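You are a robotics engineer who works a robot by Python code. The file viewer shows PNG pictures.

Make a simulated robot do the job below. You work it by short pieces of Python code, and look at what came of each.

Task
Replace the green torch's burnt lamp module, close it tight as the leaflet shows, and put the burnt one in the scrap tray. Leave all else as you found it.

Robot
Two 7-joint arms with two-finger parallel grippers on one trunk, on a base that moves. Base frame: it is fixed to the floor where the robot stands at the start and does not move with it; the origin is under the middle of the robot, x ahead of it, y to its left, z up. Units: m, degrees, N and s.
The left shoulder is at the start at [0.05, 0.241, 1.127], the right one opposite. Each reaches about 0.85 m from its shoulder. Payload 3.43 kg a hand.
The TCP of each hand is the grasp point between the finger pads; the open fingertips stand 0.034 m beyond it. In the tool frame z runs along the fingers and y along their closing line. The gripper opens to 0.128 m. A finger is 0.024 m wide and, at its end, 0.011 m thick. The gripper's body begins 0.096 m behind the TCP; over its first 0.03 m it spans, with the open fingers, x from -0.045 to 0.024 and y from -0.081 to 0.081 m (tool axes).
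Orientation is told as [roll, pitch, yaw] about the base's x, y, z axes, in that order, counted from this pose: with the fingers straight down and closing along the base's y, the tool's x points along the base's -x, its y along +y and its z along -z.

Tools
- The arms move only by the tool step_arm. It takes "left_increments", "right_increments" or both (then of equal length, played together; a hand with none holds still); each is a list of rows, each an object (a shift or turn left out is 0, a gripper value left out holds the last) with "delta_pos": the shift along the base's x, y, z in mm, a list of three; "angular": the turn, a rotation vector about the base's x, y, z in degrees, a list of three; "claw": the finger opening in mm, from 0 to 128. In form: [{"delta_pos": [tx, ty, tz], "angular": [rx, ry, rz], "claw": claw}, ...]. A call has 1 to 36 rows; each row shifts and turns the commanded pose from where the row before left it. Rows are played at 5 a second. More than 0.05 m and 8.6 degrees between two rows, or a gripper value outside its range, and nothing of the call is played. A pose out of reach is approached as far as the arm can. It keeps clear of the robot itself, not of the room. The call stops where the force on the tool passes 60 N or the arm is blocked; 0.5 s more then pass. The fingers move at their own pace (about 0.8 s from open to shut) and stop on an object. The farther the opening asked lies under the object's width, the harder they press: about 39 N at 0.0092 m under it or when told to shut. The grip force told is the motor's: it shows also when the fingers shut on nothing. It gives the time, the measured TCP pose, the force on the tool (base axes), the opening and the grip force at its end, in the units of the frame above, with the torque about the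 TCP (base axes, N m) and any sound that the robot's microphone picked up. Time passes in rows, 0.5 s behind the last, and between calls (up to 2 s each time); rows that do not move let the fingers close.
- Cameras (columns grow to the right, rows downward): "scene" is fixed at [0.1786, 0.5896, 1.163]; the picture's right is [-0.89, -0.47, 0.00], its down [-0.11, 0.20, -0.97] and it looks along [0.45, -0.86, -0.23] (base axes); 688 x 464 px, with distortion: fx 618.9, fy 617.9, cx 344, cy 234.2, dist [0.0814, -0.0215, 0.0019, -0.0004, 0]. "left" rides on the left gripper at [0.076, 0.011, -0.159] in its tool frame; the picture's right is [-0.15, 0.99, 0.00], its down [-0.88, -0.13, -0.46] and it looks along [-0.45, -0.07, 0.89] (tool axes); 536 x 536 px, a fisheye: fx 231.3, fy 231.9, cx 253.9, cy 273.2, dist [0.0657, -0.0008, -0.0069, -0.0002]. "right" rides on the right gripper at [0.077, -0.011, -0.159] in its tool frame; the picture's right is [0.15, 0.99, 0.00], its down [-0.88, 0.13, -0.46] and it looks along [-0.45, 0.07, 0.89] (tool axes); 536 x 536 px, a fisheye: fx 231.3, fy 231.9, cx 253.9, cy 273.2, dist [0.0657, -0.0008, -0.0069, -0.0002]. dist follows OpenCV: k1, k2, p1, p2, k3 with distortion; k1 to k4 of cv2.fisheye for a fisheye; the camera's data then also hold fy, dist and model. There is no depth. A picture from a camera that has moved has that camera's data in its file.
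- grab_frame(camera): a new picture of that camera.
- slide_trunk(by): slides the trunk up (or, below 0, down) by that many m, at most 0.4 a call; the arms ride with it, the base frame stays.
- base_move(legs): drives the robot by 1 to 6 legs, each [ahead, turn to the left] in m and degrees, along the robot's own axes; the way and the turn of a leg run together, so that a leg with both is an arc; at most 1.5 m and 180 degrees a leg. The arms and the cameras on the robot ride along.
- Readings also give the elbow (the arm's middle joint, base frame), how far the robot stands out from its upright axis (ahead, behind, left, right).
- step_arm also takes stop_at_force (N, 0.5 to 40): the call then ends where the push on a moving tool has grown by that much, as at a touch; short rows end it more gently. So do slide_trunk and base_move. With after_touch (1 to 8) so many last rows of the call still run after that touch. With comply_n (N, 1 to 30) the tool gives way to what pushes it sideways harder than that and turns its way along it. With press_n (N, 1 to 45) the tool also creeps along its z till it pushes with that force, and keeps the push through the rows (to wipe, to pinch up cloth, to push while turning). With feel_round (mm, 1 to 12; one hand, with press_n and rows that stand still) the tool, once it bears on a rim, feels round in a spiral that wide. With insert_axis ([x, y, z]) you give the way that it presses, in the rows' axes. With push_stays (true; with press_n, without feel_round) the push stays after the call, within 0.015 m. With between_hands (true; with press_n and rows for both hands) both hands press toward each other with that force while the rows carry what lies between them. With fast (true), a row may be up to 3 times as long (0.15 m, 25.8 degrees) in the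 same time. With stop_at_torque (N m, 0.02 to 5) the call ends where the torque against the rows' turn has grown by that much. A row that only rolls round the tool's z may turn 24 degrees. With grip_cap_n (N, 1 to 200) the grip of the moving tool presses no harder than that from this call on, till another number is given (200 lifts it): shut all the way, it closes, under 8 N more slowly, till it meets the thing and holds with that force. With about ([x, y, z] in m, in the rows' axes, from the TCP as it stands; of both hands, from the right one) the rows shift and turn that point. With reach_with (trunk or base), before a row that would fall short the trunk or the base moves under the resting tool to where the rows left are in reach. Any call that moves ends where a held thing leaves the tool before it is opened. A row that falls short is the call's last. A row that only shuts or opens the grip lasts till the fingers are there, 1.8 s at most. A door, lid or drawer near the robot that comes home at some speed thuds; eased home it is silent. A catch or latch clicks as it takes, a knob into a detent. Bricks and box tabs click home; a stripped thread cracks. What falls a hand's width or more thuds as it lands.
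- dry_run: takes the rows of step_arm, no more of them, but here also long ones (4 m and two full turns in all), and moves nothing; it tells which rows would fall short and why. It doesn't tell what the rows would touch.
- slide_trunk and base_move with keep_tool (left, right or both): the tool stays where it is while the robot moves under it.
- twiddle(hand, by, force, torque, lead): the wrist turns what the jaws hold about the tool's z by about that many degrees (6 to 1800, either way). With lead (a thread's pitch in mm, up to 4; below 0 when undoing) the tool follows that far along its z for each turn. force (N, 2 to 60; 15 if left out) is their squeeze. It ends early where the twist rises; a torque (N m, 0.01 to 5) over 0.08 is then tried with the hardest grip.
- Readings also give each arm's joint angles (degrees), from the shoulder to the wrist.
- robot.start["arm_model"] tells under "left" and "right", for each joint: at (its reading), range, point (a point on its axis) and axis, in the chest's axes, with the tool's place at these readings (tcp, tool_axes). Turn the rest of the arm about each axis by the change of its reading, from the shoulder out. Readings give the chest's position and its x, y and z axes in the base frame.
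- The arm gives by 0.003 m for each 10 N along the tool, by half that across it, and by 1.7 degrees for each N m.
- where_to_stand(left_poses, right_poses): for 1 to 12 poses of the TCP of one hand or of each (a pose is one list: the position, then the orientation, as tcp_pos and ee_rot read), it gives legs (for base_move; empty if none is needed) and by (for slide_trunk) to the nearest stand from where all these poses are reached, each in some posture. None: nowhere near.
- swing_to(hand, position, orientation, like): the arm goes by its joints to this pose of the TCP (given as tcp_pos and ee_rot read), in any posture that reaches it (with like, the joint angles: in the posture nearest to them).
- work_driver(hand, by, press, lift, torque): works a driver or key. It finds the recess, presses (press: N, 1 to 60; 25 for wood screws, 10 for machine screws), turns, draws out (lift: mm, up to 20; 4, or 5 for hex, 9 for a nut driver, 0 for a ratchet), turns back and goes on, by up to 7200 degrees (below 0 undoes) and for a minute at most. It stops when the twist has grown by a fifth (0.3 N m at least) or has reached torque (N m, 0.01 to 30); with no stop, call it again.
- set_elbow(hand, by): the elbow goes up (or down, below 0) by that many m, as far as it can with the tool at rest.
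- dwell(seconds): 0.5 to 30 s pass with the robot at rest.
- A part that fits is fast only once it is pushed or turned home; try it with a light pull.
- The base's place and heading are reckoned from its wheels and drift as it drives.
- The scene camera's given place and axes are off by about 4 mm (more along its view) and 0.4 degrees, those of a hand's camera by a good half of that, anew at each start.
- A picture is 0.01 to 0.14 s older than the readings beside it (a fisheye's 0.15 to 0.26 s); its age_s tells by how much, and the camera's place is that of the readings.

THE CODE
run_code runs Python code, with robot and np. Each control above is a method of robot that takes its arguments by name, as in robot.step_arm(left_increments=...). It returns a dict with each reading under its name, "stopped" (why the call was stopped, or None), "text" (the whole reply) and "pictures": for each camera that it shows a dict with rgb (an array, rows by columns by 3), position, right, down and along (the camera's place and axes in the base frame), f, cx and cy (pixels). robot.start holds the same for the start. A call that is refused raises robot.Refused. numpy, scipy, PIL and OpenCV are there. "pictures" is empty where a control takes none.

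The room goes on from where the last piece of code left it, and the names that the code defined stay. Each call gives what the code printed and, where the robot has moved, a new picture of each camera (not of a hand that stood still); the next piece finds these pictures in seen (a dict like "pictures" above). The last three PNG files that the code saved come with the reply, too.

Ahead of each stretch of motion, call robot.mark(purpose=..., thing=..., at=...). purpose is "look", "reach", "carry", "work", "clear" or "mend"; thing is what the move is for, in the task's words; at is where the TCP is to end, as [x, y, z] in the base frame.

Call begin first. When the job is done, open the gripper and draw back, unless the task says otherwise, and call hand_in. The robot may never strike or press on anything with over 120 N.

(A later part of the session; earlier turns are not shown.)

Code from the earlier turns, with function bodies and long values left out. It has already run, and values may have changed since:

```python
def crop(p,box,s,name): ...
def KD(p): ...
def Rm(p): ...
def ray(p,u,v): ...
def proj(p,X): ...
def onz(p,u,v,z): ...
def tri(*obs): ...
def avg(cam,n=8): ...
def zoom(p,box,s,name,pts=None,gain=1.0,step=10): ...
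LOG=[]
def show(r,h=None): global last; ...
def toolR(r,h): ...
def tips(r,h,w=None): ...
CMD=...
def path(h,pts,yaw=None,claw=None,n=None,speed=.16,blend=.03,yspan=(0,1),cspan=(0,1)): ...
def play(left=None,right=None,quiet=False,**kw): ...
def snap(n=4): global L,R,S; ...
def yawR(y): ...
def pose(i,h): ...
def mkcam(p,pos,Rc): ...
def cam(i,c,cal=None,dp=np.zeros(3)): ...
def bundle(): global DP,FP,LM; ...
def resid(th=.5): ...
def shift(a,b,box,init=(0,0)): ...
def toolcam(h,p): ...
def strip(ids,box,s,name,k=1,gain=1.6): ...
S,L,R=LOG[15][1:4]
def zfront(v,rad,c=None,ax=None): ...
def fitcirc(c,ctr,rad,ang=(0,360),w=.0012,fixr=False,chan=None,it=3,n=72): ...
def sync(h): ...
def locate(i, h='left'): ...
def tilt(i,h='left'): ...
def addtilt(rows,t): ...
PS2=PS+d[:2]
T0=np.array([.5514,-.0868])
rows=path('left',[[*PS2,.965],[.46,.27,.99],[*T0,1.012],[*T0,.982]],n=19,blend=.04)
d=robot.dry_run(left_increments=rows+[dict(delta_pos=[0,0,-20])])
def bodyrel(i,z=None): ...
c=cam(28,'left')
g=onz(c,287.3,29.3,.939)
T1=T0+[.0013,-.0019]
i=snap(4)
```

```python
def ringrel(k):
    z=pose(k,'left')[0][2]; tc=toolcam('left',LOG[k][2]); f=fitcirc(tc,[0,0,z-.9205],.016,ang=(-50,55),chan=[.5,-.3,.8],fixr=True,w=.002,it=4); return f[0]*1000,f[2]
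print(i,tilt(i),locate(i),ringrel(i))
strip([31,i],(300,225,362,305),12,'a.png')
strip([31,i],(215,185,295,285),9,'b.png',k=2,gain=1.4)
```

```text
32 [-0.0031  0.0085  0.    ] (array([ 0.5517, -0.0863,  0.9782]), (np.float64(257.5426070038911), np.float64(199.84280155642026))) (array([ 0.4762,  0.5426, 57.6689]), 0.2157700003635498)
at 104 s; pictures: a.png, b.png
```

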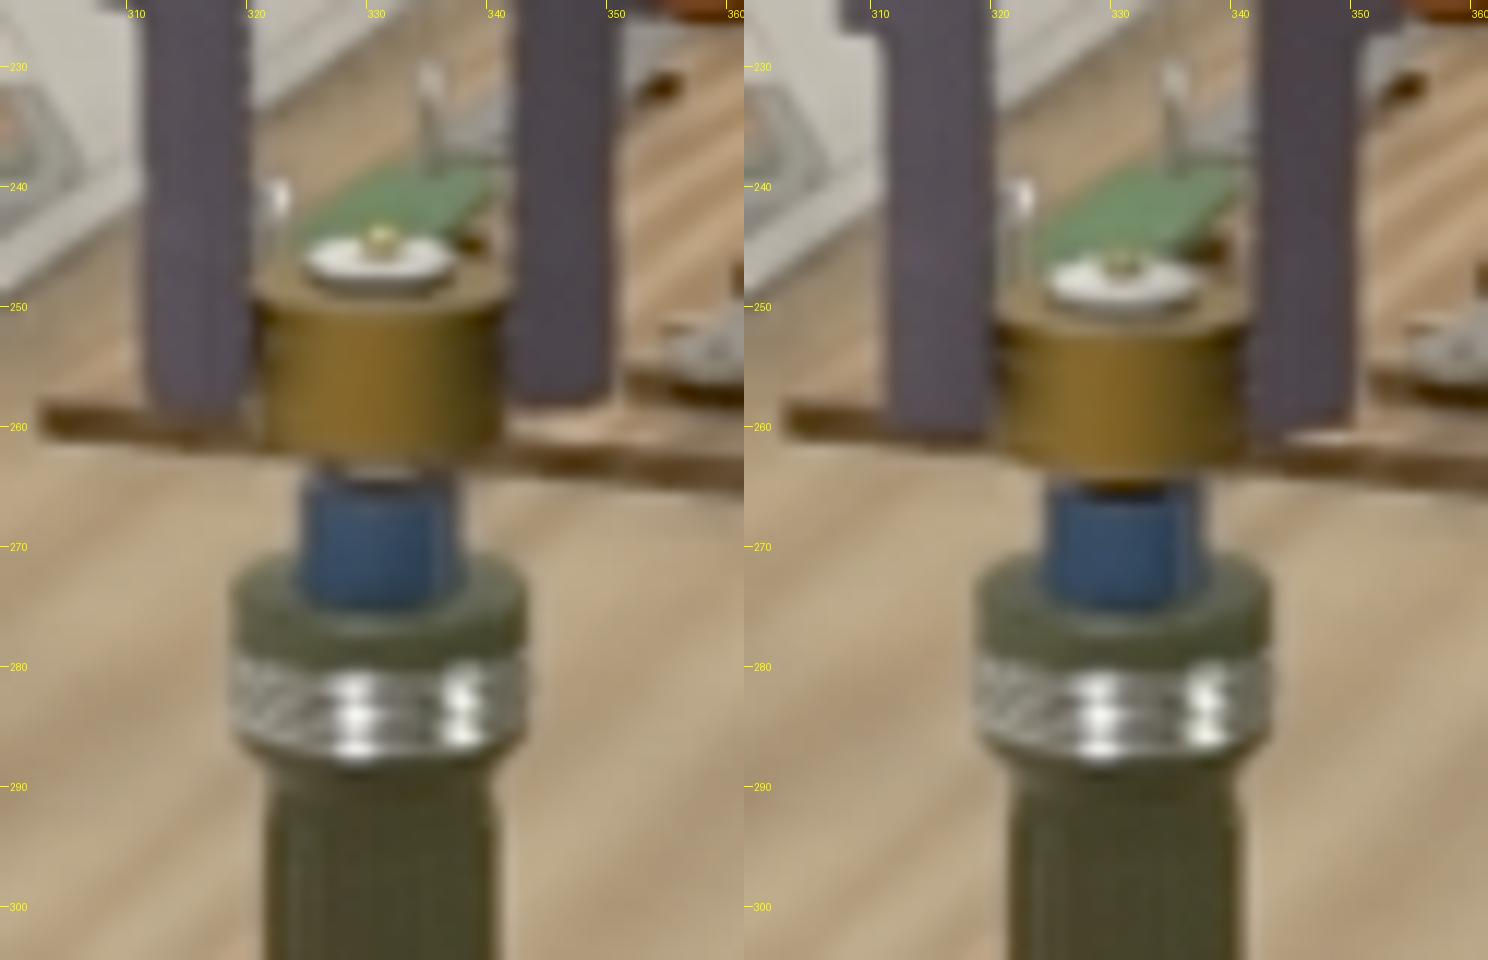

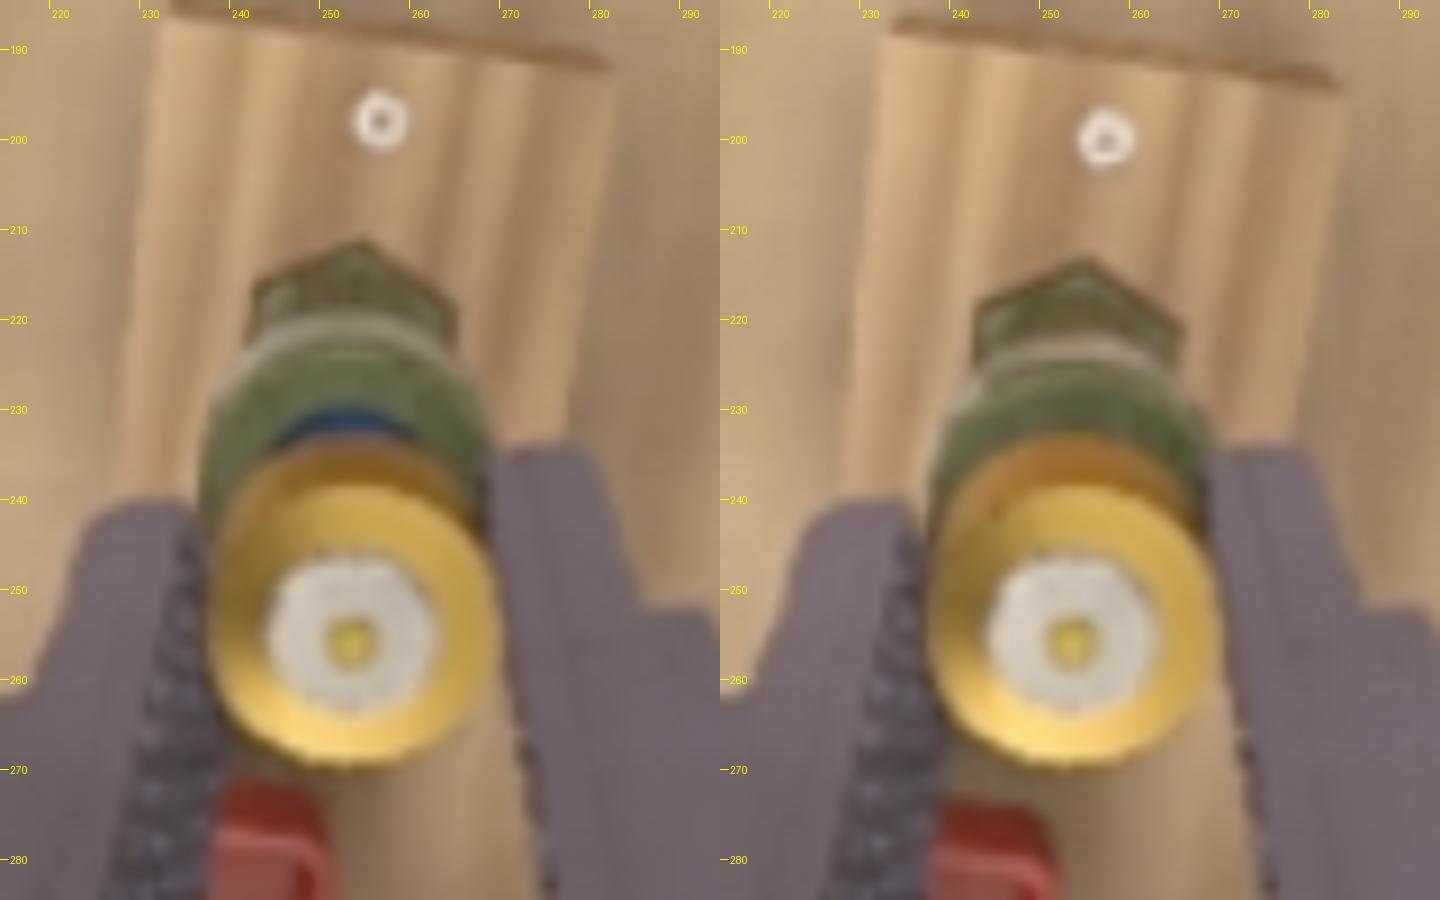

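```python
r=play([dict(delta_pos=[-.1,-.3,-2])]+[dict(delta_pos=[0,0,-2])]*9,stop_at_force=4)
xy=CMD['left']['p'][:2].copy(); sync('left'); CMD['left']['p'][:2]=xy
i=snap(4); print(i,locate(i))
strip([25,26,i],(305,235,357,305),11,'a.png')
strip([26,i],(215,185,295,285),9,'b.png',k=2,gain=1.4)
```

```text
left cmd [ 0.5526 -0.089   0.958 ] 118.0 read-cmd mm [-1.4  1.9  6.1]
clock: 106.2
left_tcp_pos: [0.5512, -0.0871, 0.9641]
left_ee_rot: [-0.1, 0.0, 118.1]
left_wrist_force: [0.5, -0.4, 0.0]
left_torque: [-0.01, -0.02, -0.02]
left_gripper_width: 0.0272
left_gripper_force: 11.3
left_joint angles: [113.6, -4.9, -105.6, 76.1, -62.5, 79.9, 13.4]
left_elbow: [0.4596, 0.1926, 1.2429]
left joints allow a turn about the tool's z of: [190.0, -160.0]
robot x, y, heading: [0.122, 0.0019, -0.2]
chest position: [0.1256, 0.0009, 1.1255]
stopped in row 9 (left hand): the force on the tool changed by as much as was asked; the commanded pose now lies on the row's line, as far along as the tool got
STOPPED stopped in row 9 (left hand): the force on the tool changed by as much as was asked; the commanded pose now lies on the row's line, as far along as the tool got
sync [ 0.5519 -0.0871  0.9636]
33 (array([ 0.5515, -0.0876,  0.9635]), (np.float64(257.1454234388366), np.float64(203.11462788708297)))
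at 106 s; pictures: scene, left, a.png, b.png
```

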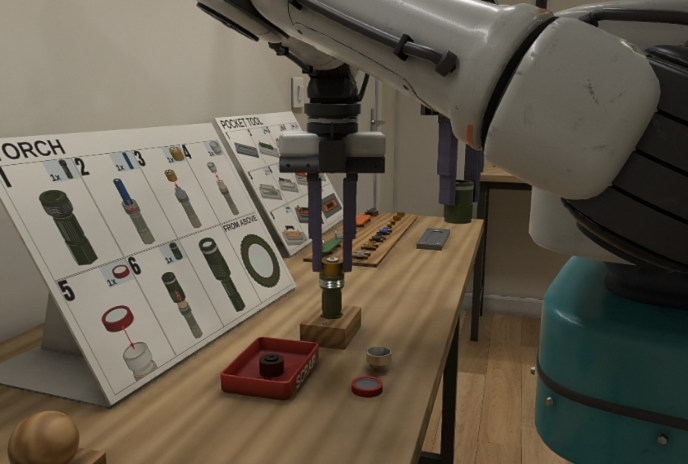

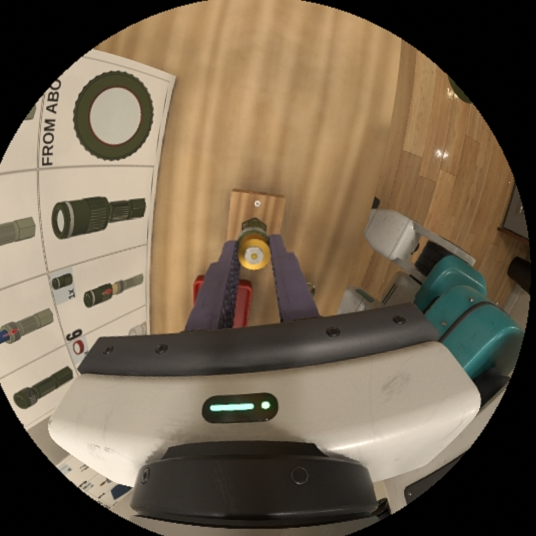

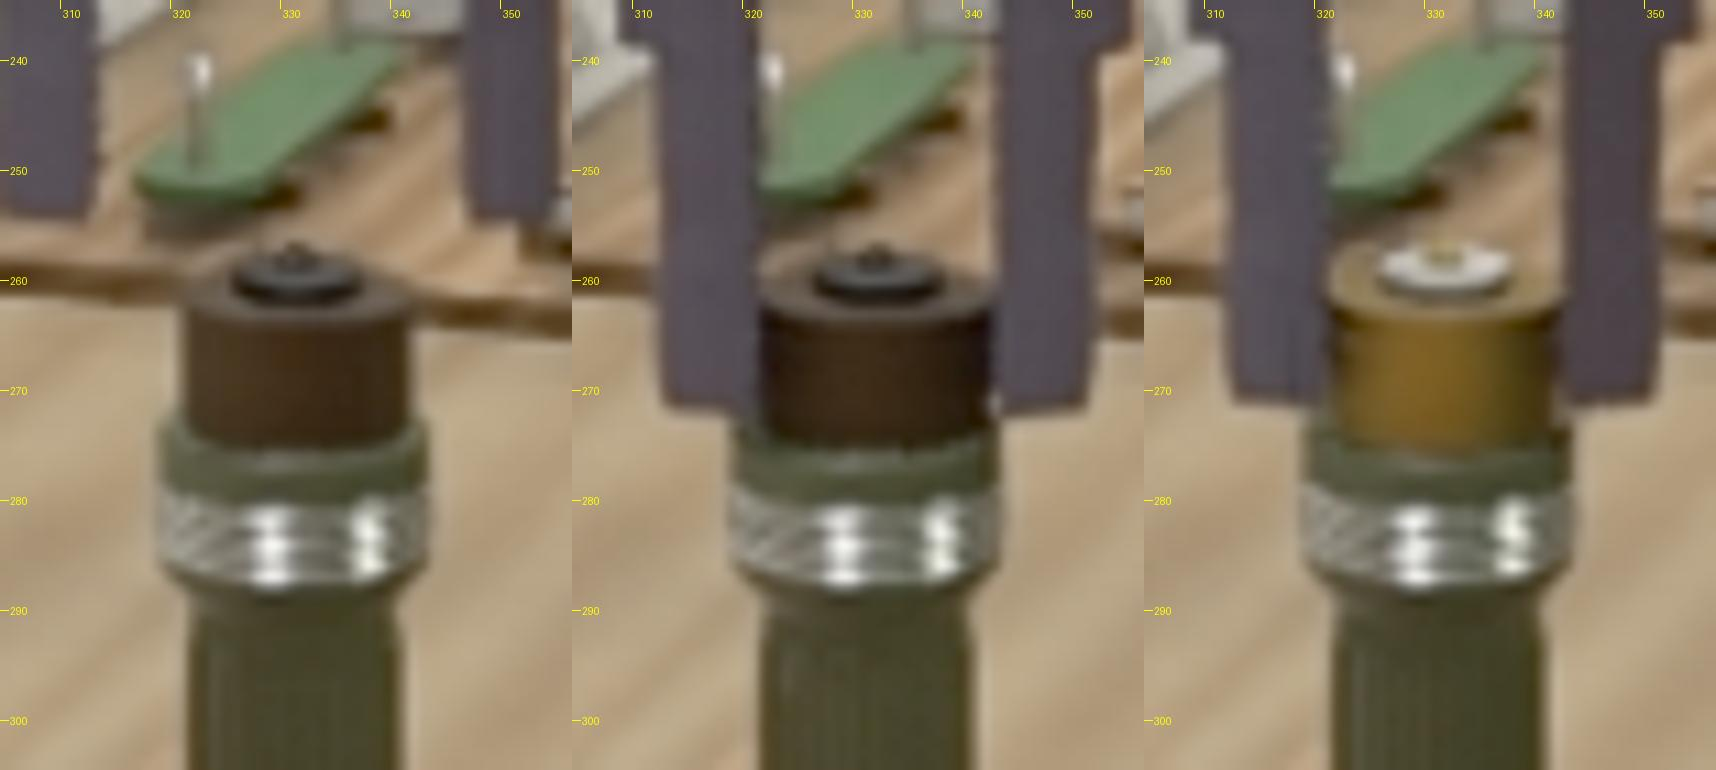

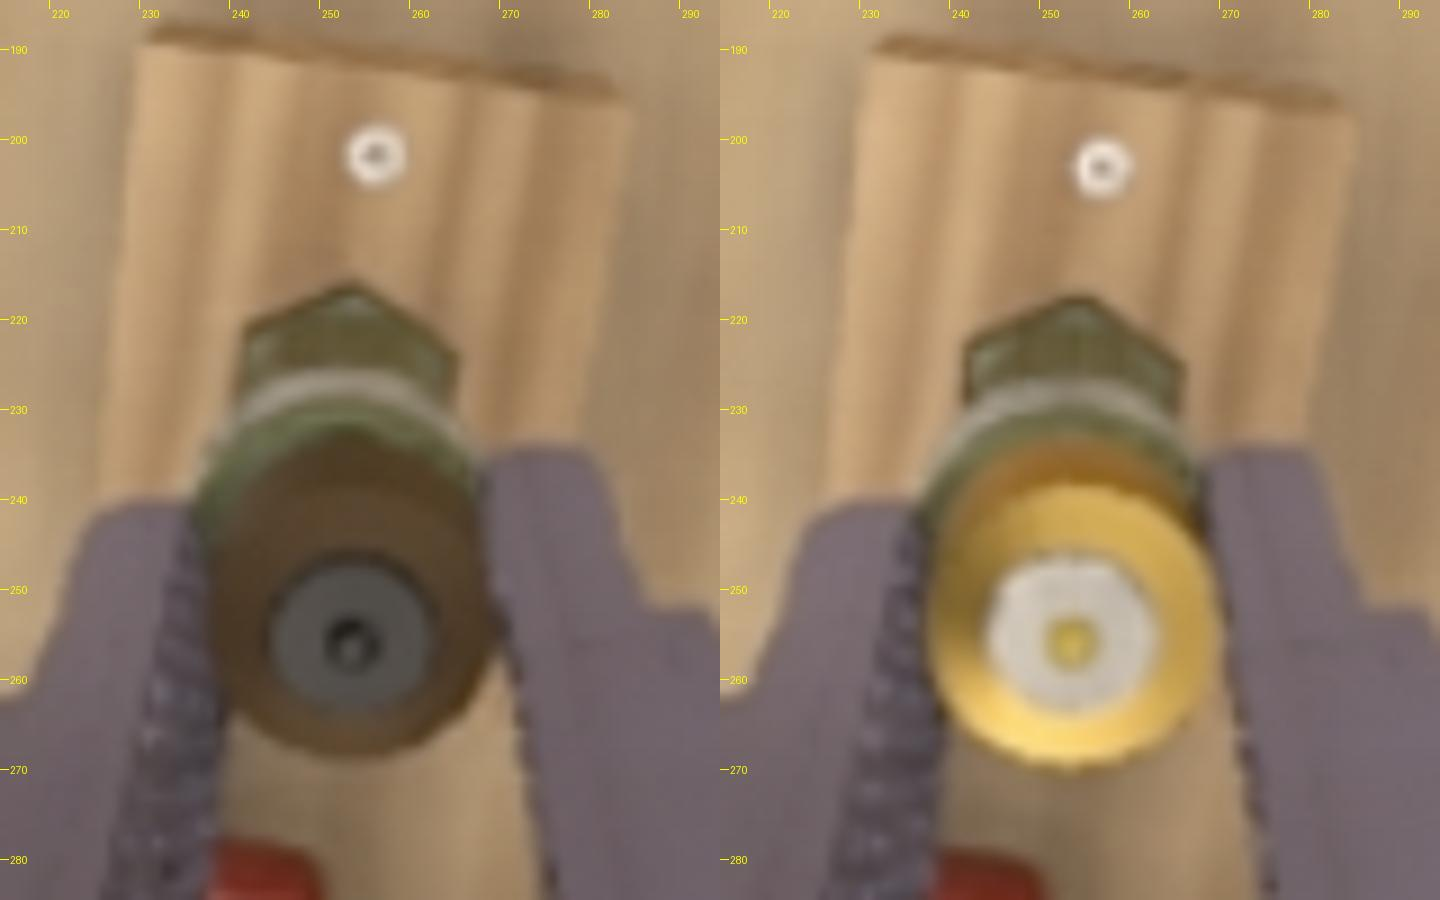

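```python
CMD['left']['p'][:2]=[.5518,-.0875]; xy=CMD['left']['p'][:2].copy()
robot.mark(purpose='clear',thing="new lamp module",at=[*xy,1.0])
r=play([dict(claw=40)])
PR2=np.array([.4553,-.0275])
robot.mark(purpose='reach',thing="torch's reflector",at=[*PR2,.880])
r=play(path('left',[[*xy,1.002],[.49,-.049,.998],[*PR2,.95],[*PR2,.905]],claw=44,n=11,blend=.04))
i=snap(4); print(i,tilt(i))
tc=toolcam('left',L); zt=pose(i,'left')[0][2]-.8595
for ch,rad in(([1,1,1],.0127),([-1,-1,-1],.0145)):
    f=fitcirc(tc,[0,0,zt],rad,chan=ch,w=.002); f=fitcirc(tc,f[0],rad,chan=ch); print(f[0]*1000,f[1:3])
strip([25,i],(305,235,357,305),13,'a.png')
zoom(L,(205,195,305,295),10,'b.png',gain=1.2,pts=f[3])
```

```text
left cmd [ 0.5518 -0.0875  0.9636] 118.0 read-cmd mm [-0.5    0.4    0.421]
clock: 107.0
left_tcp_pos: [0.5513, -0.0871, 0.964]
left_ee_rot: [-0.1, 0.0, 118.1]
left_wrist_force: [-0.4, 0.0, 0.4]
left_mean force: [-0.02, 0.32, -0.13]
left_torque: [-0.06, -0.01, -0.02]
left_gripper_width: 0.0402
left_gripper_force: 0.0
left_joint angles: [113.6, -4.9, -105.6, 76.1, -62.5, 79.8, 13.4]
left_elbow: [0.4596, 0.1926, 1.2429]
left joints allow a turn about the tool's z of: [190.0, -160.0]
robot x, y, heading: [0.122, 0.0019, -0.2]
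chest position: [0.1256, 0.0009, 1.1256]
left cmd [ 0.4553 -0.0275  0.905 ] 118.0 read-cmd mm [-0.7  0.   0. ]
clock: 109.6
left_tcp_pos: [0.4546, -0.0275, 0.905]
left_ee_rot: [0.0, -0.1, 118.2]
left_wrist_force: [-0.4, 0.9, 0.6]
left_torque: [0.02, 0.04, 0.04]
left_gripper_width: 0.0435
left_gripper_force: 0.1
left_joint angles: [115.4, 5.6, -109.9, 108.9, -69.8, 66.8, 32.9]
left_elbow: [0.4567, 0.2522, 1.2534]
left joints allow a turn about the tool's z of: [210.0, -170.0]
robot x, y, heading: [0.122, 0.0019, -0.2]
chest position: [0.1256, 0.0009, 1.1259]
34 [ 0.0073 -0.0665  0.    ]
[ 1.2948 -1.1633 45.8293] (np.float64(0.013370524160927552), 0.3395724620293731)
[ 1.0539 -1.0849 45.8293] (np.float64(0.015142643917761127), 0.2647776063250144)
at 110 s; pictures: scene, left, a.png, b.png
```

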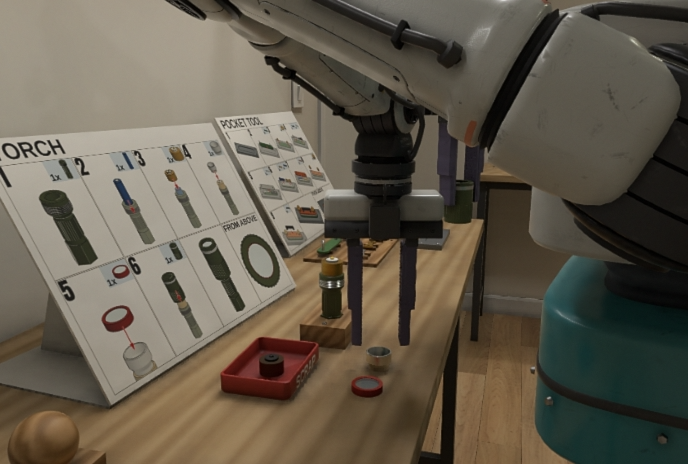

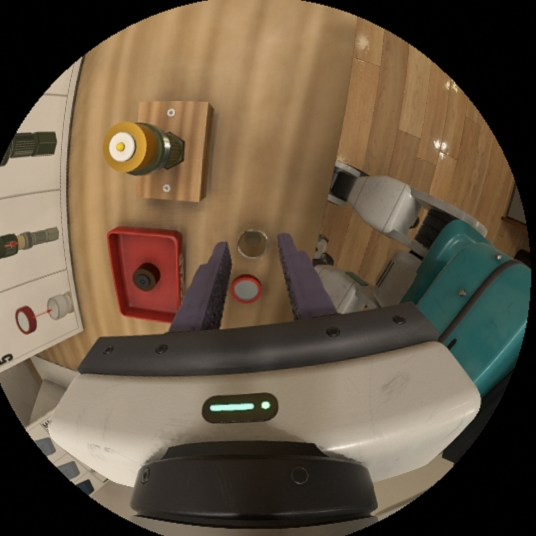

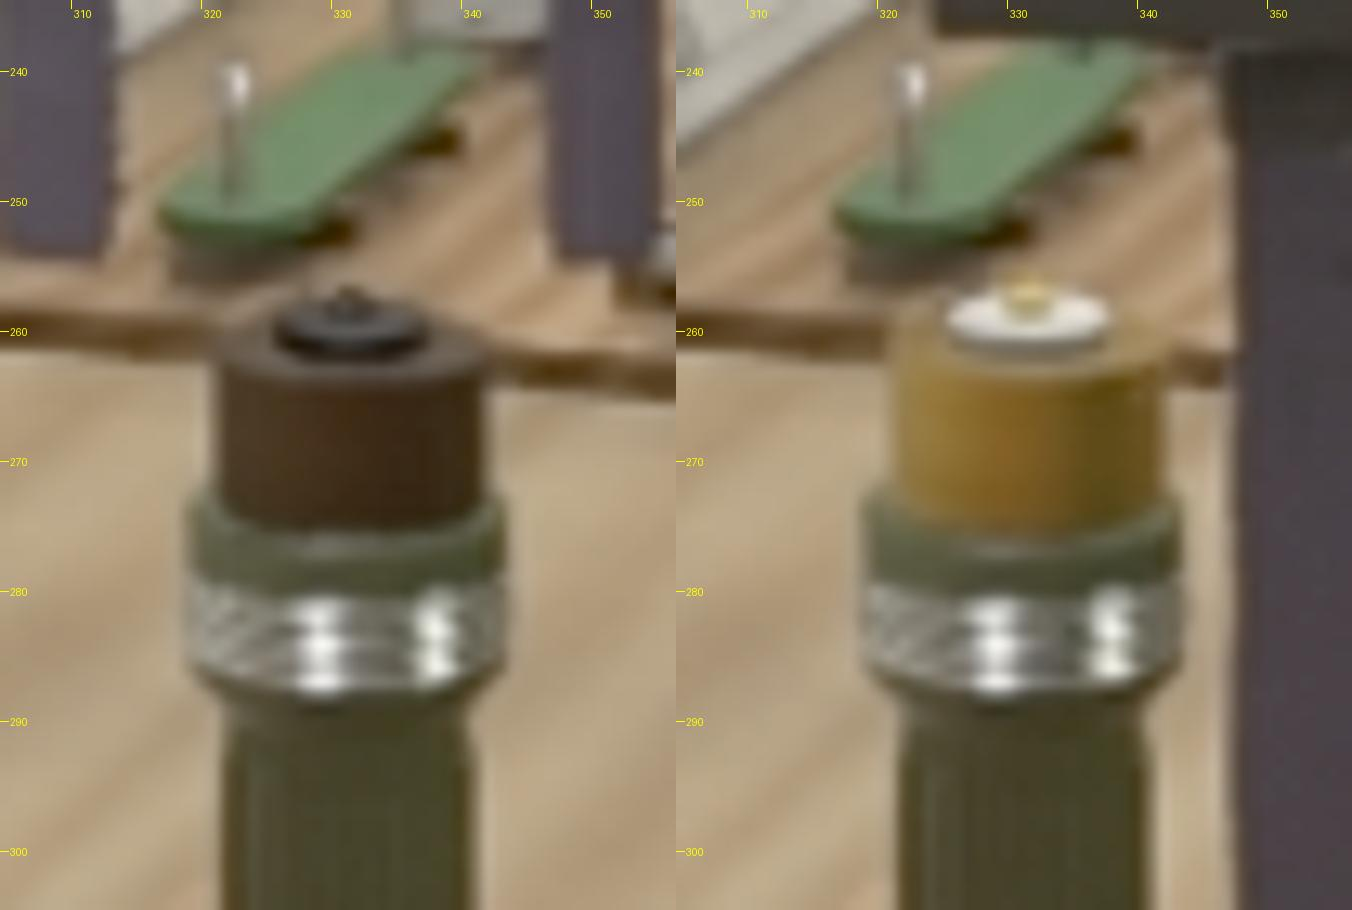

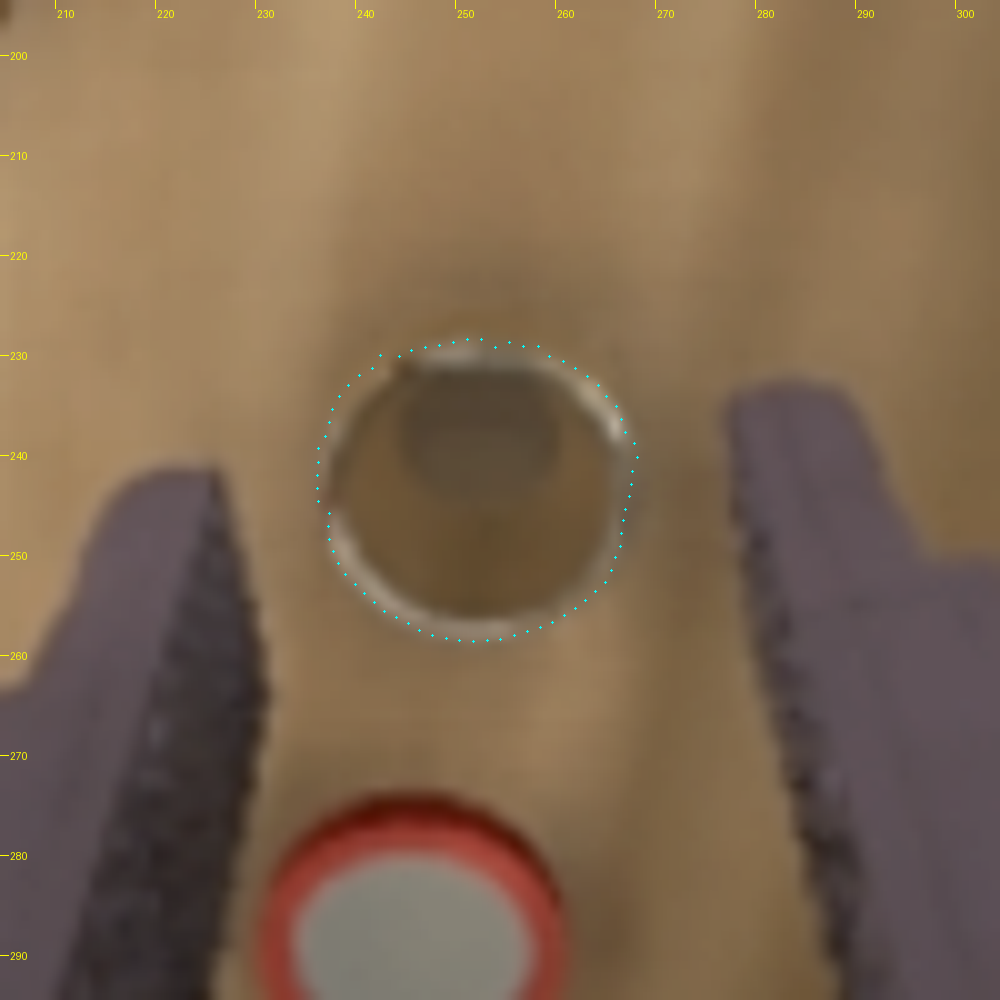

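```python
c=cam(i,'left'); lp,uv=locate(i); c=cam(i,'left',None,lp-pose(i,'left')[0]); g=onz(c,122,147,.9437); f=fitcirc(c,g,.008,chan=[-.3,-.5,-1]); print('boss',f[:3]); BOSS=f[0][:2]
f=fitcirc(c,onz(c,245.5,289.5,.8475),.0132,chan=[1,-.5,-.5]); print('lens',f[:3]); PL2=f[0][:2]
PR3=PR2+[.0016,-.0001]
r=play(path('left',[[*PR3,.880]],claw=38,n=4)+[dict(claw=15)])
i=snap(4); print(i,tilt(i),pose(i,'left')[0])
tc=toolcam('left',L); f=fitcirc(tc,[0,0,.0205],.0127,chan=[1,1,1]); print(f[0]*1000,f[1:3])
if abs(r['left_gripper_width']-.029)<.002:
    T2=np.array([.5520,-.0873])
    robot.mark(purpose='carry',thing="torch's reflector",at=[*T2,.982])
    r=play(path('left',[[*PR3,.95],[.50,-.055,1.008],[*T2,1.008],[*T2,.992]],n=12,blend=.05))
    i=snap(6); print(i,tilt(i),locate(i),ringrel(i))
    tc=toolcam('left',L); f=fitcirc(tc,[0,0,.0205],.0127,chan=[1,1,1]); print(f[0]*1000,f[1:3])
    strip([23,i],(300,220,362,300),12,'a.png')
    strip([22,i],(215,185,295,285),9,'b.png',k=2,gain=1.2)
```

```text
boss (array([ 0.552 , -0.0876,  0.9437]), np.float64(0.007958102055841089), 0.07592084860181059)
lens (array([0.4441, 0.0297, 0.8475]), np.float64(0.013058727398443194), 0.07977961135625884)
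left cmd [ 0.4569 -0.0276  0.88  ] 118.0 read-cmd mm [-0.5 -0.5  0.9]
clock: 112.1
left_tcp_pos: [0.4564, -0.0281, 0.8809]
left_ee_rot: [0.0, -0.2, 118.2]
left_wrist_force: [0.4, -0.3, -0.3]
left_torque: [-0.01, 0.04, 0.01]
left_gripper_width: 0.0292
left_gripper_force: 11.2
left_joint angles: [112.9, 4.4, -112.3, 108.3, -72.6, 64.6, 33.7]
left_elbow: [0.4642, 0.244, 1.2385]
left joints allow a turn about the tool's z of: [210.0, -160.0]
robot x, y, heading: [0.122, 0.0019, -0.2]
chest position: [0.1256, 0.0009, 1.1259]
35 [-0.0335 -0.207  -0.    ] [ 0.4558 -0.0285  0.8809]
[-0.5087  0.4316 20.5   ] (np.float64(0.013464700647769315), 0.36352749736423395)
left cmd [ 0.552  -0.0873  0.992 ] 118.0 read-cmd mm [ 0.9 -0.2  0.4]
clock: 114.8
left_tcp_pos: [0.5529, -0.0875, 0.9924]
left_ee_rot: [0.1, -0.3, 118.2]
left_wrist_force: [-0.8, 0.1, -0.1]
left_torque: [0.01, 0.01, 0.0]
left_gripper_width: 0.0292
left_gripper_force: 11.2
left_joint angles: [115.5, -4.9, -103.4, 73.9, -60.9, 83.5, 12.2]
left_elbow: [0.4526, 0.1976, 1.2509]
left joints allow a turn about the tool's z of: [190.0, -160.0]
robot x, y, heading: [0.122, 0.0019, -0.2]
chest position: [0.1257, 0.0009, 1.1259]
36 [-0.1194 -0.2583 -0.    ] (array([ 0.5521, -0.0873,  0.9926]), (np.float64(257.116807738815), np.float64(198.446553808948))) (array([-0.0648,  0.5403, 72.1048]), 0.18280121836589291)
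[-1.1587  0.1646 20.5   ] (np.float64(0.012703564075016043), 0.20293288596852943)
at 115 s; pictures: scene, left, a.png, b.png
```

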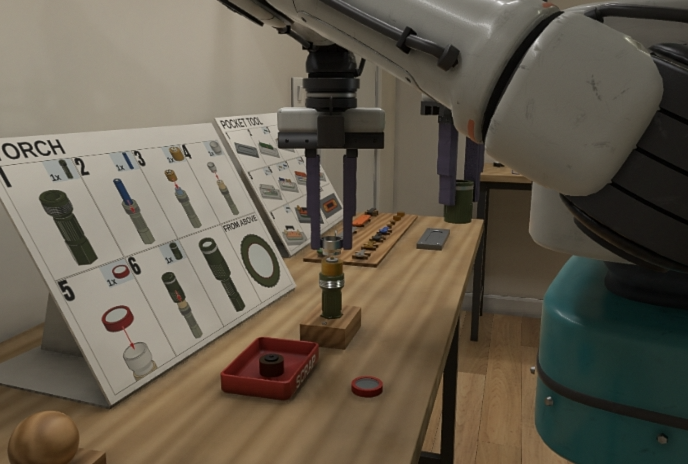

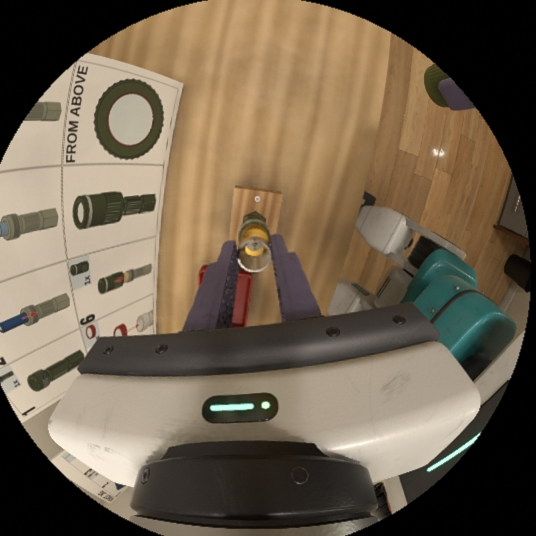

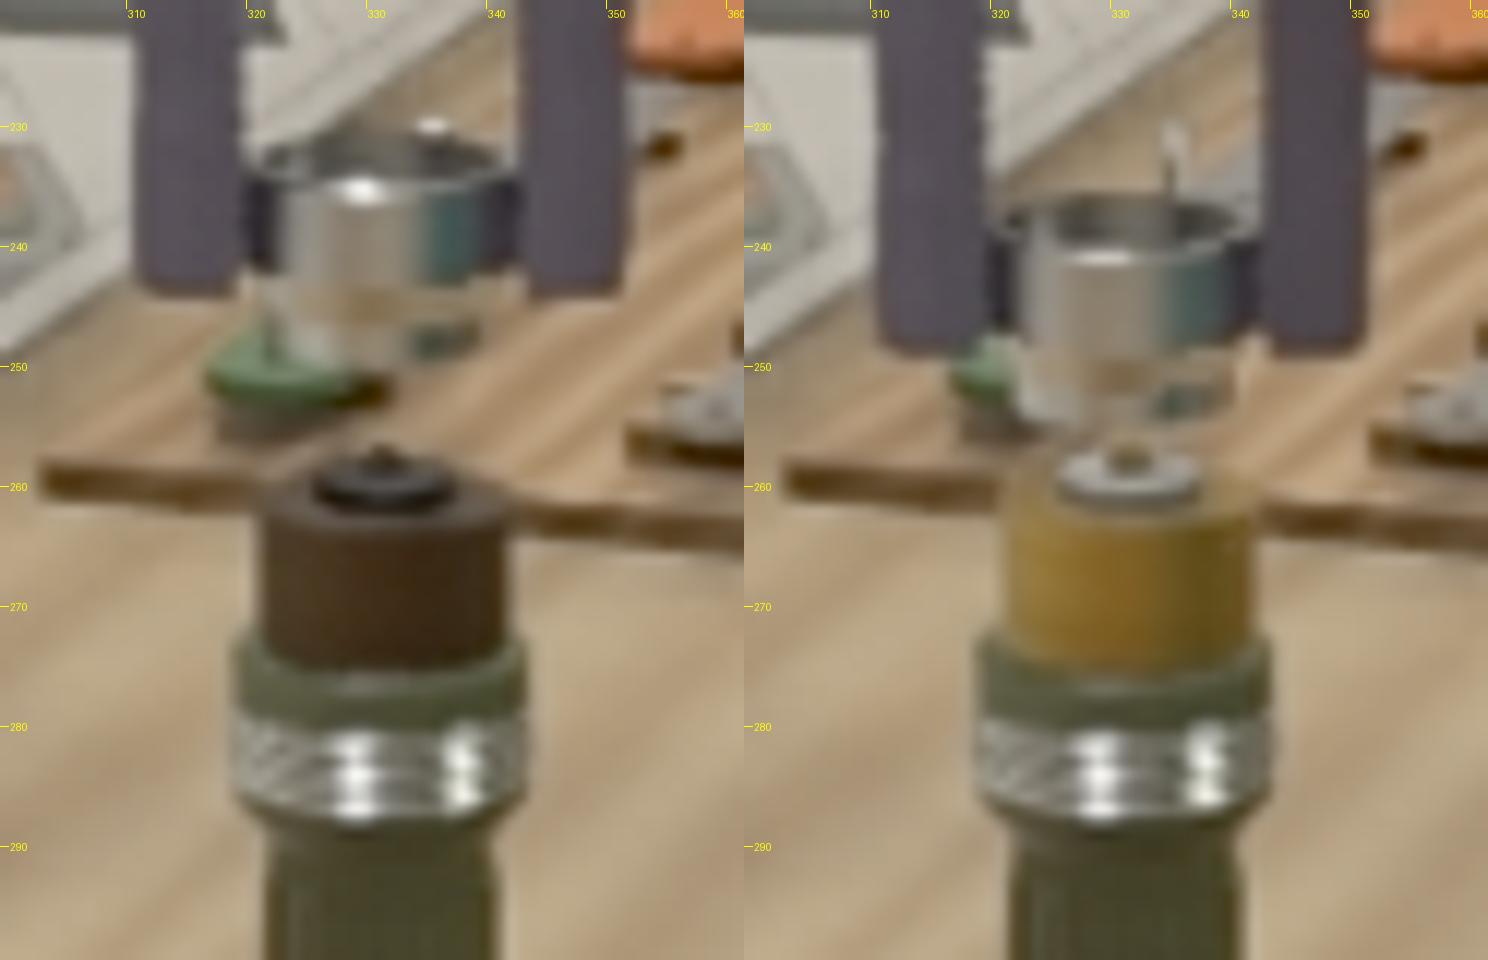

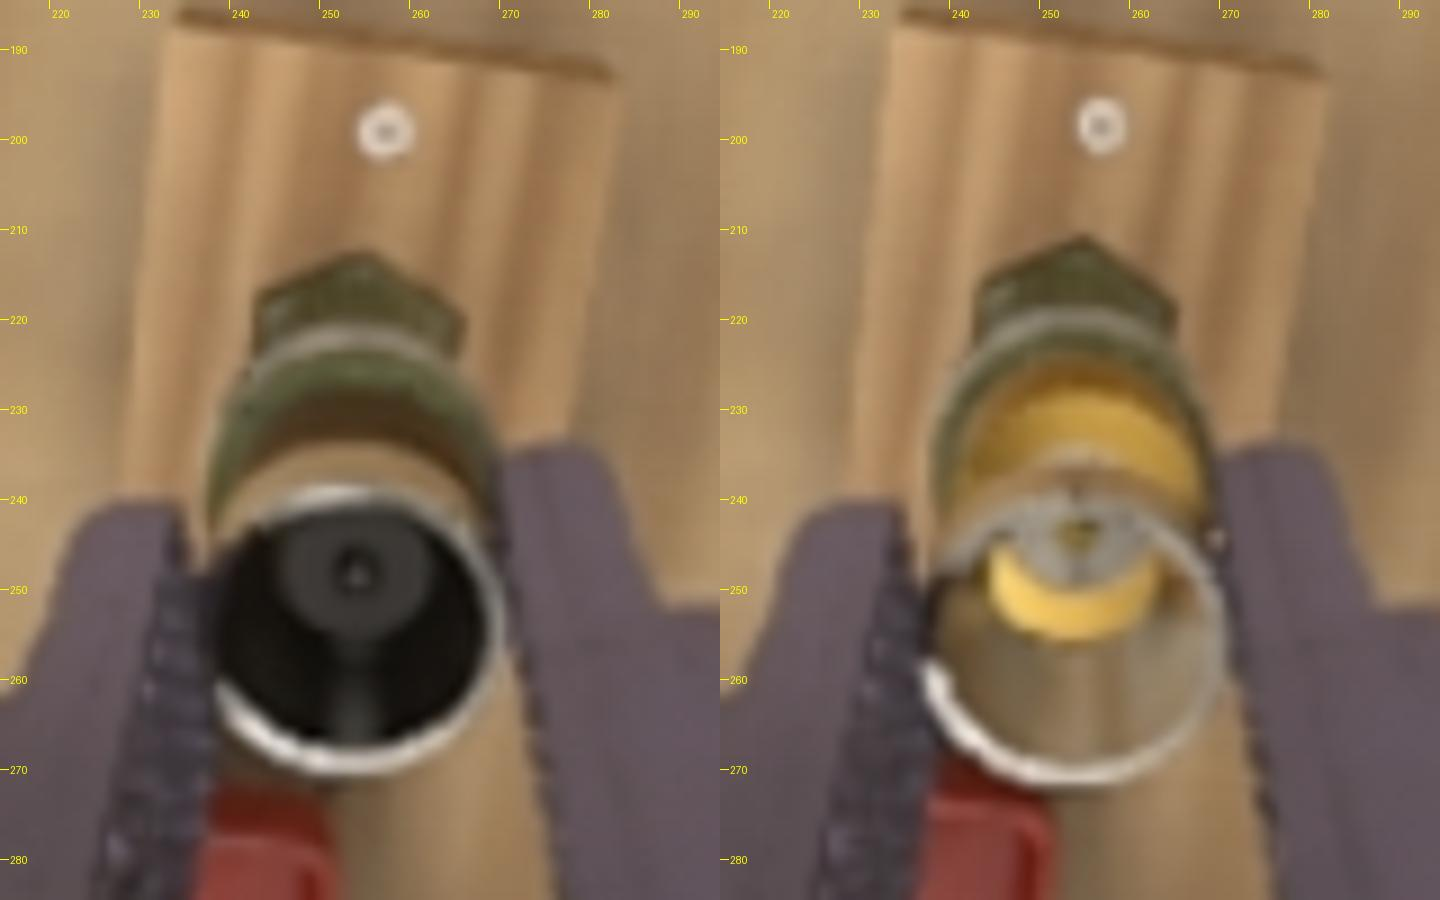

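```python
tc=toolcam('left',L); zt=pose(i,'left')[0][2]-.9437
print(onz(tc,254.2,243.2,zt)*1000)
f=fitcirc(tc,onz(tc,254.2,243.2,zt),.008,ang=(120,240),chan=[1,.3,-1],fixr=True); print('boss far',f[0]*1000,f[2])
f=fitcirc(tc,[0,0,zt+.0022],.0135,ang=(-50,50),chan=[-1,-1,-1],fixr=True); print('mod near',f[0]*1000,f[2])
f=fitcirc(toolcam('left',LOG[31][2]),[0,0,.0212],.0135,ang=(-50,50),chan=[-1,-1,-1],fixr=True); print('mod near in hand',f[0]*1000,f[2])
f=fitcirc(tc,[-.001,0,.0385],.0085,ang=(120,240),chan=[-1,-1,0],fixr=True); print('hole far',f[0]*1000,f[2])
f=fitcirc(toolcam('left',LOG[23][2]),[0,0,.0385],.0085,ang=(130,230),chan=[1,1,1],fixr=True); print('hole far before',f[0]*1000,f[2])
for k in(22,23,35,i):
    t=toolcam('left',LOG[k][2]); print(k,fitcirc(t,[0,0,.0205],.015,ang=(130,230),chan=[-1,-1,-1],fixr=True)[0]*1000)
f=fitcirc(toolcam('left',LOG[22][2]),[0,0,.9817-.9437],.008,ang=(95,265),chan=[-1,-1,-1],fixr=True); print('old boss',f[0]*1000,f[2],onz(toolcam('left',LOG[22][2]),254,247.3,.038)*1000)
```

```text
[ 0.2083  0.6653 48.9048]
boss far [ 0.7827  0.5404 48.9048] 0.06761918465291966
mod near [ 0.7881  1.1146 51.1048] 0.10544950746450099
mod near in hand [ 0.9347  0.4118 21.2   ] 0.0907325126737289
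hole far [ 0.2494  0.3603 38.5   ] 0.22195445708030018
hole far before [ 0.5523  0.4848 38.5   ] 0.15388707436544438
22 [ 0.4304  0.0332 20.5   ]
23 [ 0.475  -0.0415 20.5   ]
35 [-0.8854  0.1934 20.5   ]
36 [-0.909  -0.0935 20.5   ]
old boss [ 0.3483  0.4924 38.    ] 0.19420087976008232 [ 0.2147  0.4868 38.    ]
at 115 s; pictures: none, as the robot has not moved
```

```python
T3=T2+[.0002,-.0011]
r=play(path('left',[[*T3,.9858]],n=3))
i=snap(6); print(i,tilt(i),locate(i),ringrel(i))
tc=toolcam('left',L); zt=pose(i,'left')[0][2]-.9437
f=fitcirc(tc,[-.0005,0,zt],.008,ang=(120,240),chan=[1,.3,-1],fixr=True); print('boss far',f[0]*1000,f[2])
strip([36,i],(300,220,362,300),12,'a.png')
strip([36,i],(215,185,295,285),9,'b.png',k=2,gain=1.2)
```

```text
left cmd [ 0.5522 -0.0884  0.9858] 118.0 read-cmd mm [ 0.1 -0.3  0.8]
clock: 115.9
left_tcp_pos: [0.5523, -0.0887, 0.9866]
left_ee_rot: [0.1, -0.1, 118.1]
left_wrist_force: [-0.4, -0.2, -0.2]
left_torque: [0.02, 0.02, 0.02]
left_gripper_width: 0.0292
left_gripper_force: 11.0
left_joint angles: [115.0, -4.9, -103.8, 74.2, -61.4, 82.7, 12.5]
left_elbow: [0.4545, 0.1967, 1.2488]
left joints allow a turn about the tool's z of: [190.0, -160.0]
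robot x, y, heading: [0.122, 0.0019, -0.2]
chest position: [0.1256, 0.0009, 1.1259]
37 [ 0.0232 -0.1603  0.    ] (array([ 0.5527, -0.0884,  0.9858]), (np.float64(257.39534387014095), np.float64(200.64651858180267))) (array([-1.2681,  0.0888, 65.3407]), 0.3533595528014415)
boss far [-3.058   0.0437 42.1407] 0.09502115178324995
at 116 s; pictures: scene, left, a.png, b.png
```

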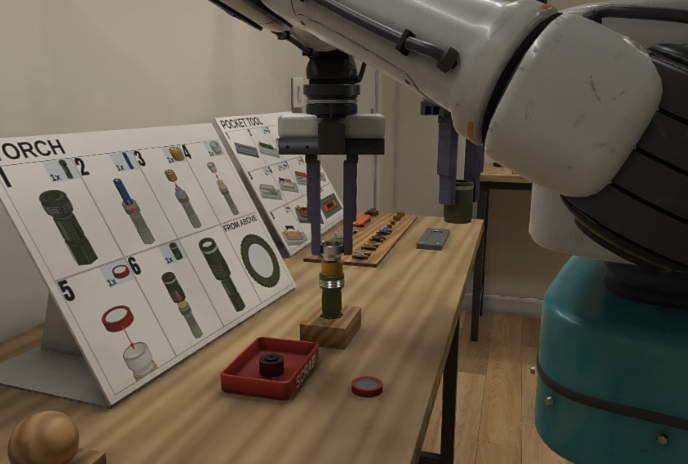

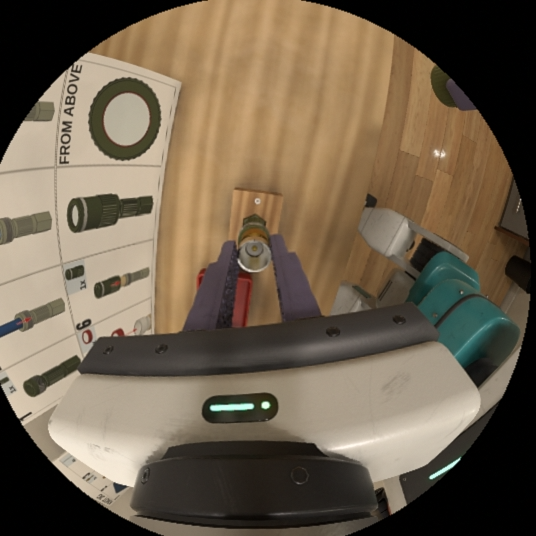

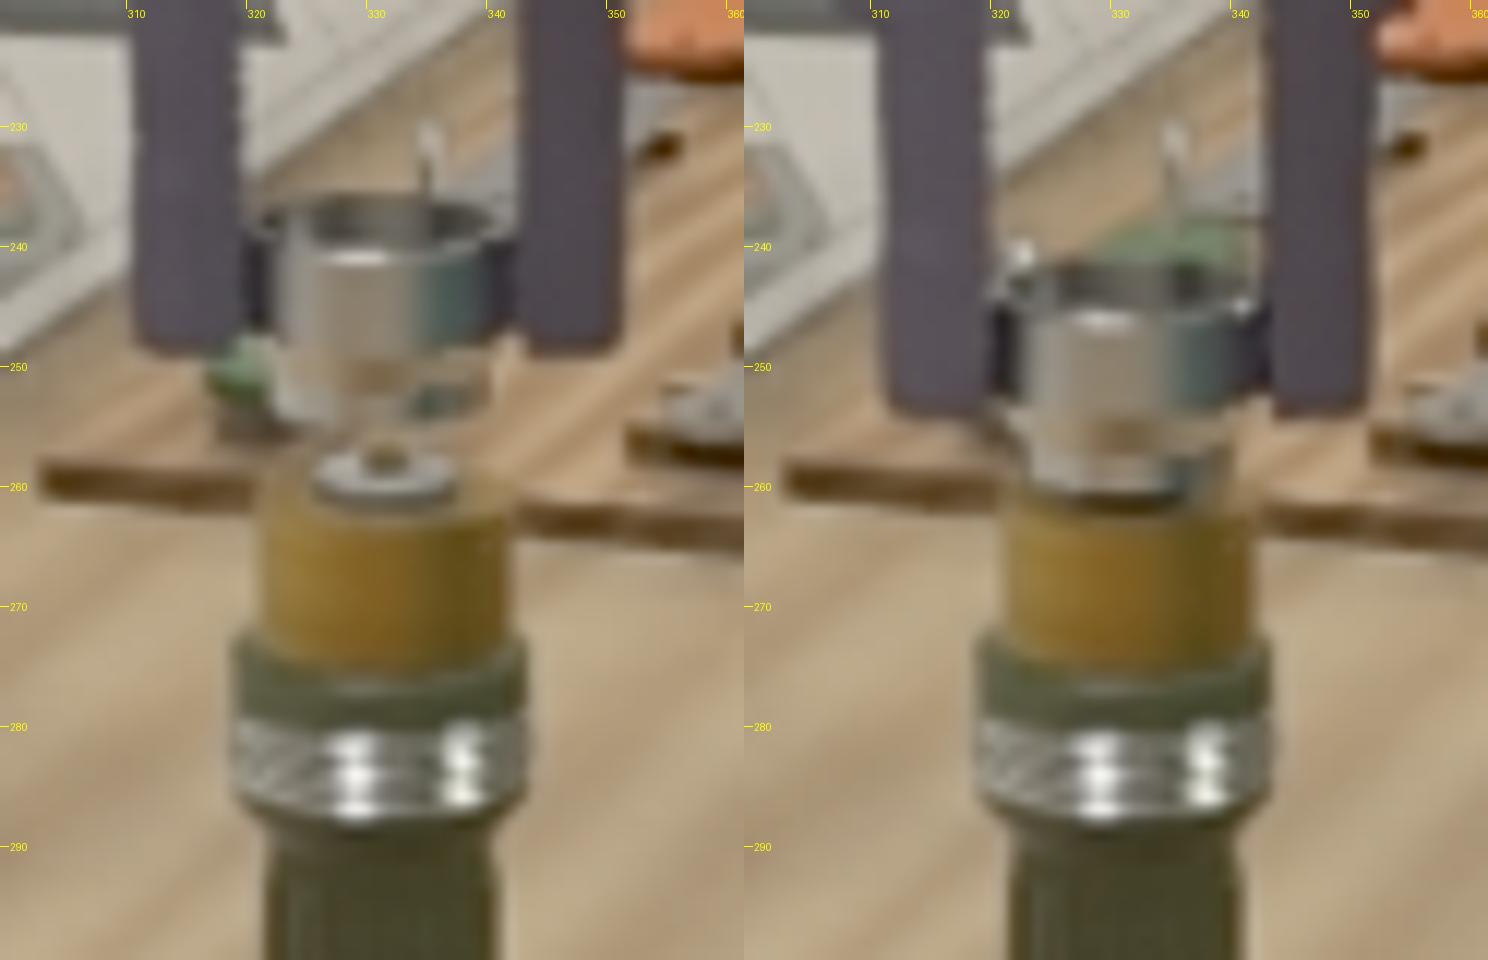

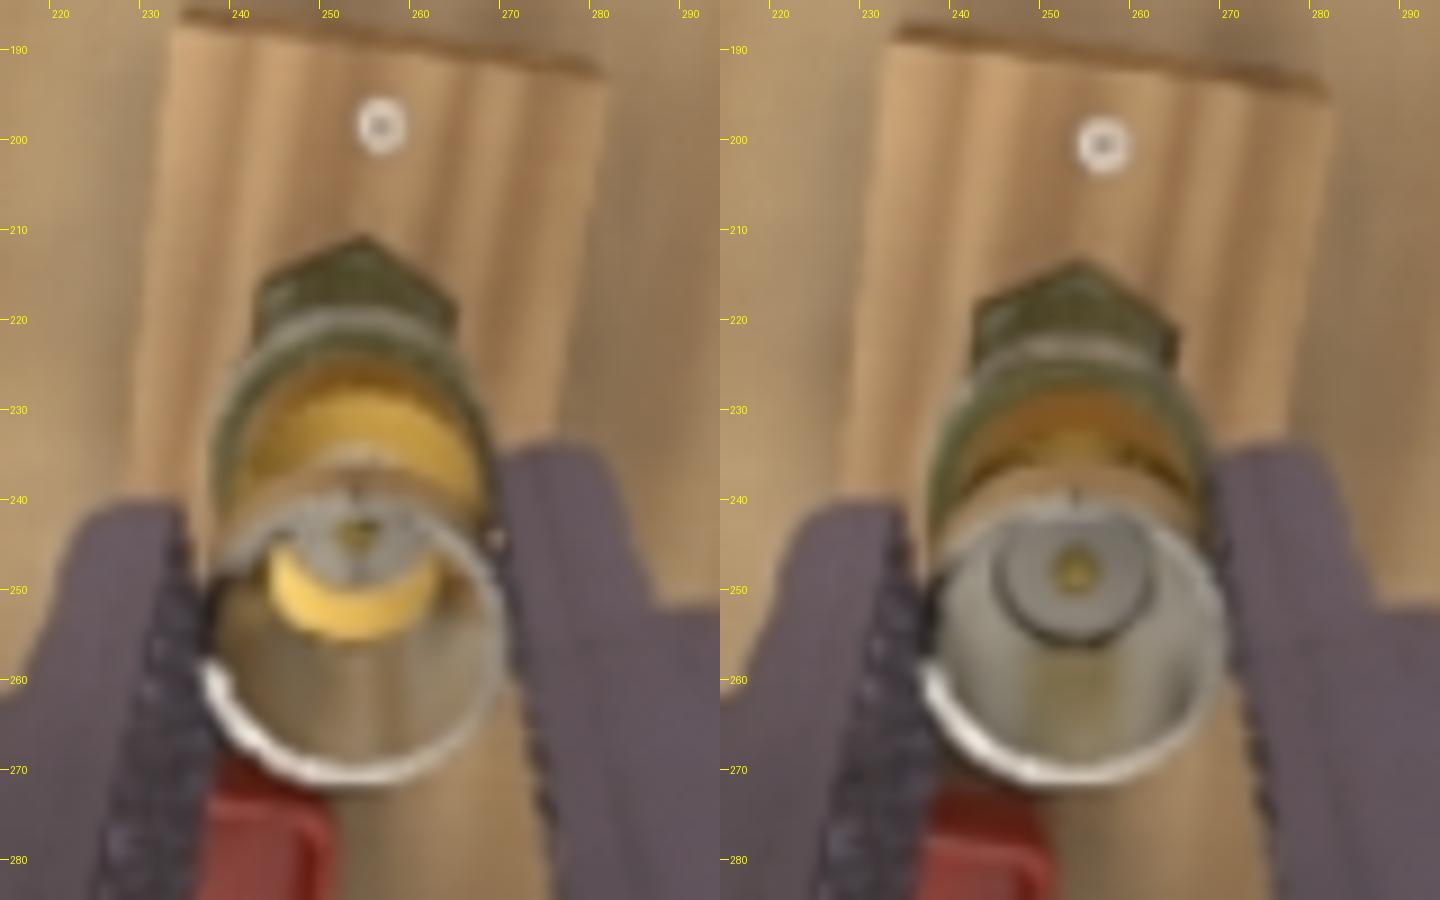

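```python
r=play([dict(delta_pos=[-.1,.3,-1.5])]+[dict(delta_pos=[0,0,-1.5])]*5,stop_at_force=3.5)
xy=CMD['left']['p'][:2].copy(); sync('left'); CMD['left']['p'][:2]=xy
i=snap(4); print(i,locate(i))
strip([22,i],(300,220,362,300),12,'a.png')
strip([22,i],(215,185,295,285),9,'b.png',k=2,gain=1.2)
```

```text
left cmd [ 0.5521 -0.0881  0.9768] 118.0 read-cmd mm [-0.4  0.2  5.3]
clock: 117.4
left_tcp_pos: [0.5517, -0.0879, 0.9821]
left_ee_rot: [0.1, -0.1, 118.1]
left_wrist_force: [-0.7, 0.2, 0.3]
left_torque: [0.03, 0.01, -0.04]
left_gripper_width: 0.0292
left_gripper_force: 11.0
left_joint angles: [114.7, -4.8, -104.0, 74.7, -61.7, 82.3, 12.8]
left_elbow: [0.4555, 0.1948, 1.2506]
left joints allow a turn about the tool's z of: [190.0, -160.0]
robot x, y, heading: [0.122, 0.0019, -0.2]
chest position: [0.1256, 0.0009, 1.1258]
stopped in row 5 (left hand): the force on the tool changed by as much as was asked; the commanded pose now lies on the row's line, as far along as the tool got
STOPPED stopped in row 5 (left hand): the force on the tool changed by as much as was asked; the commanded pose now lies on the row's line, as far along as the tool got
sync [ 0.5519 -0.0877  0.9822]
38 (array([ 0.5519, -0.0877,  0.9822]), (np.float64(256.9803756066681), np.float64(200.40113948090314)))
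at 117 s; pictures: scene, left, a.png, b.png
```

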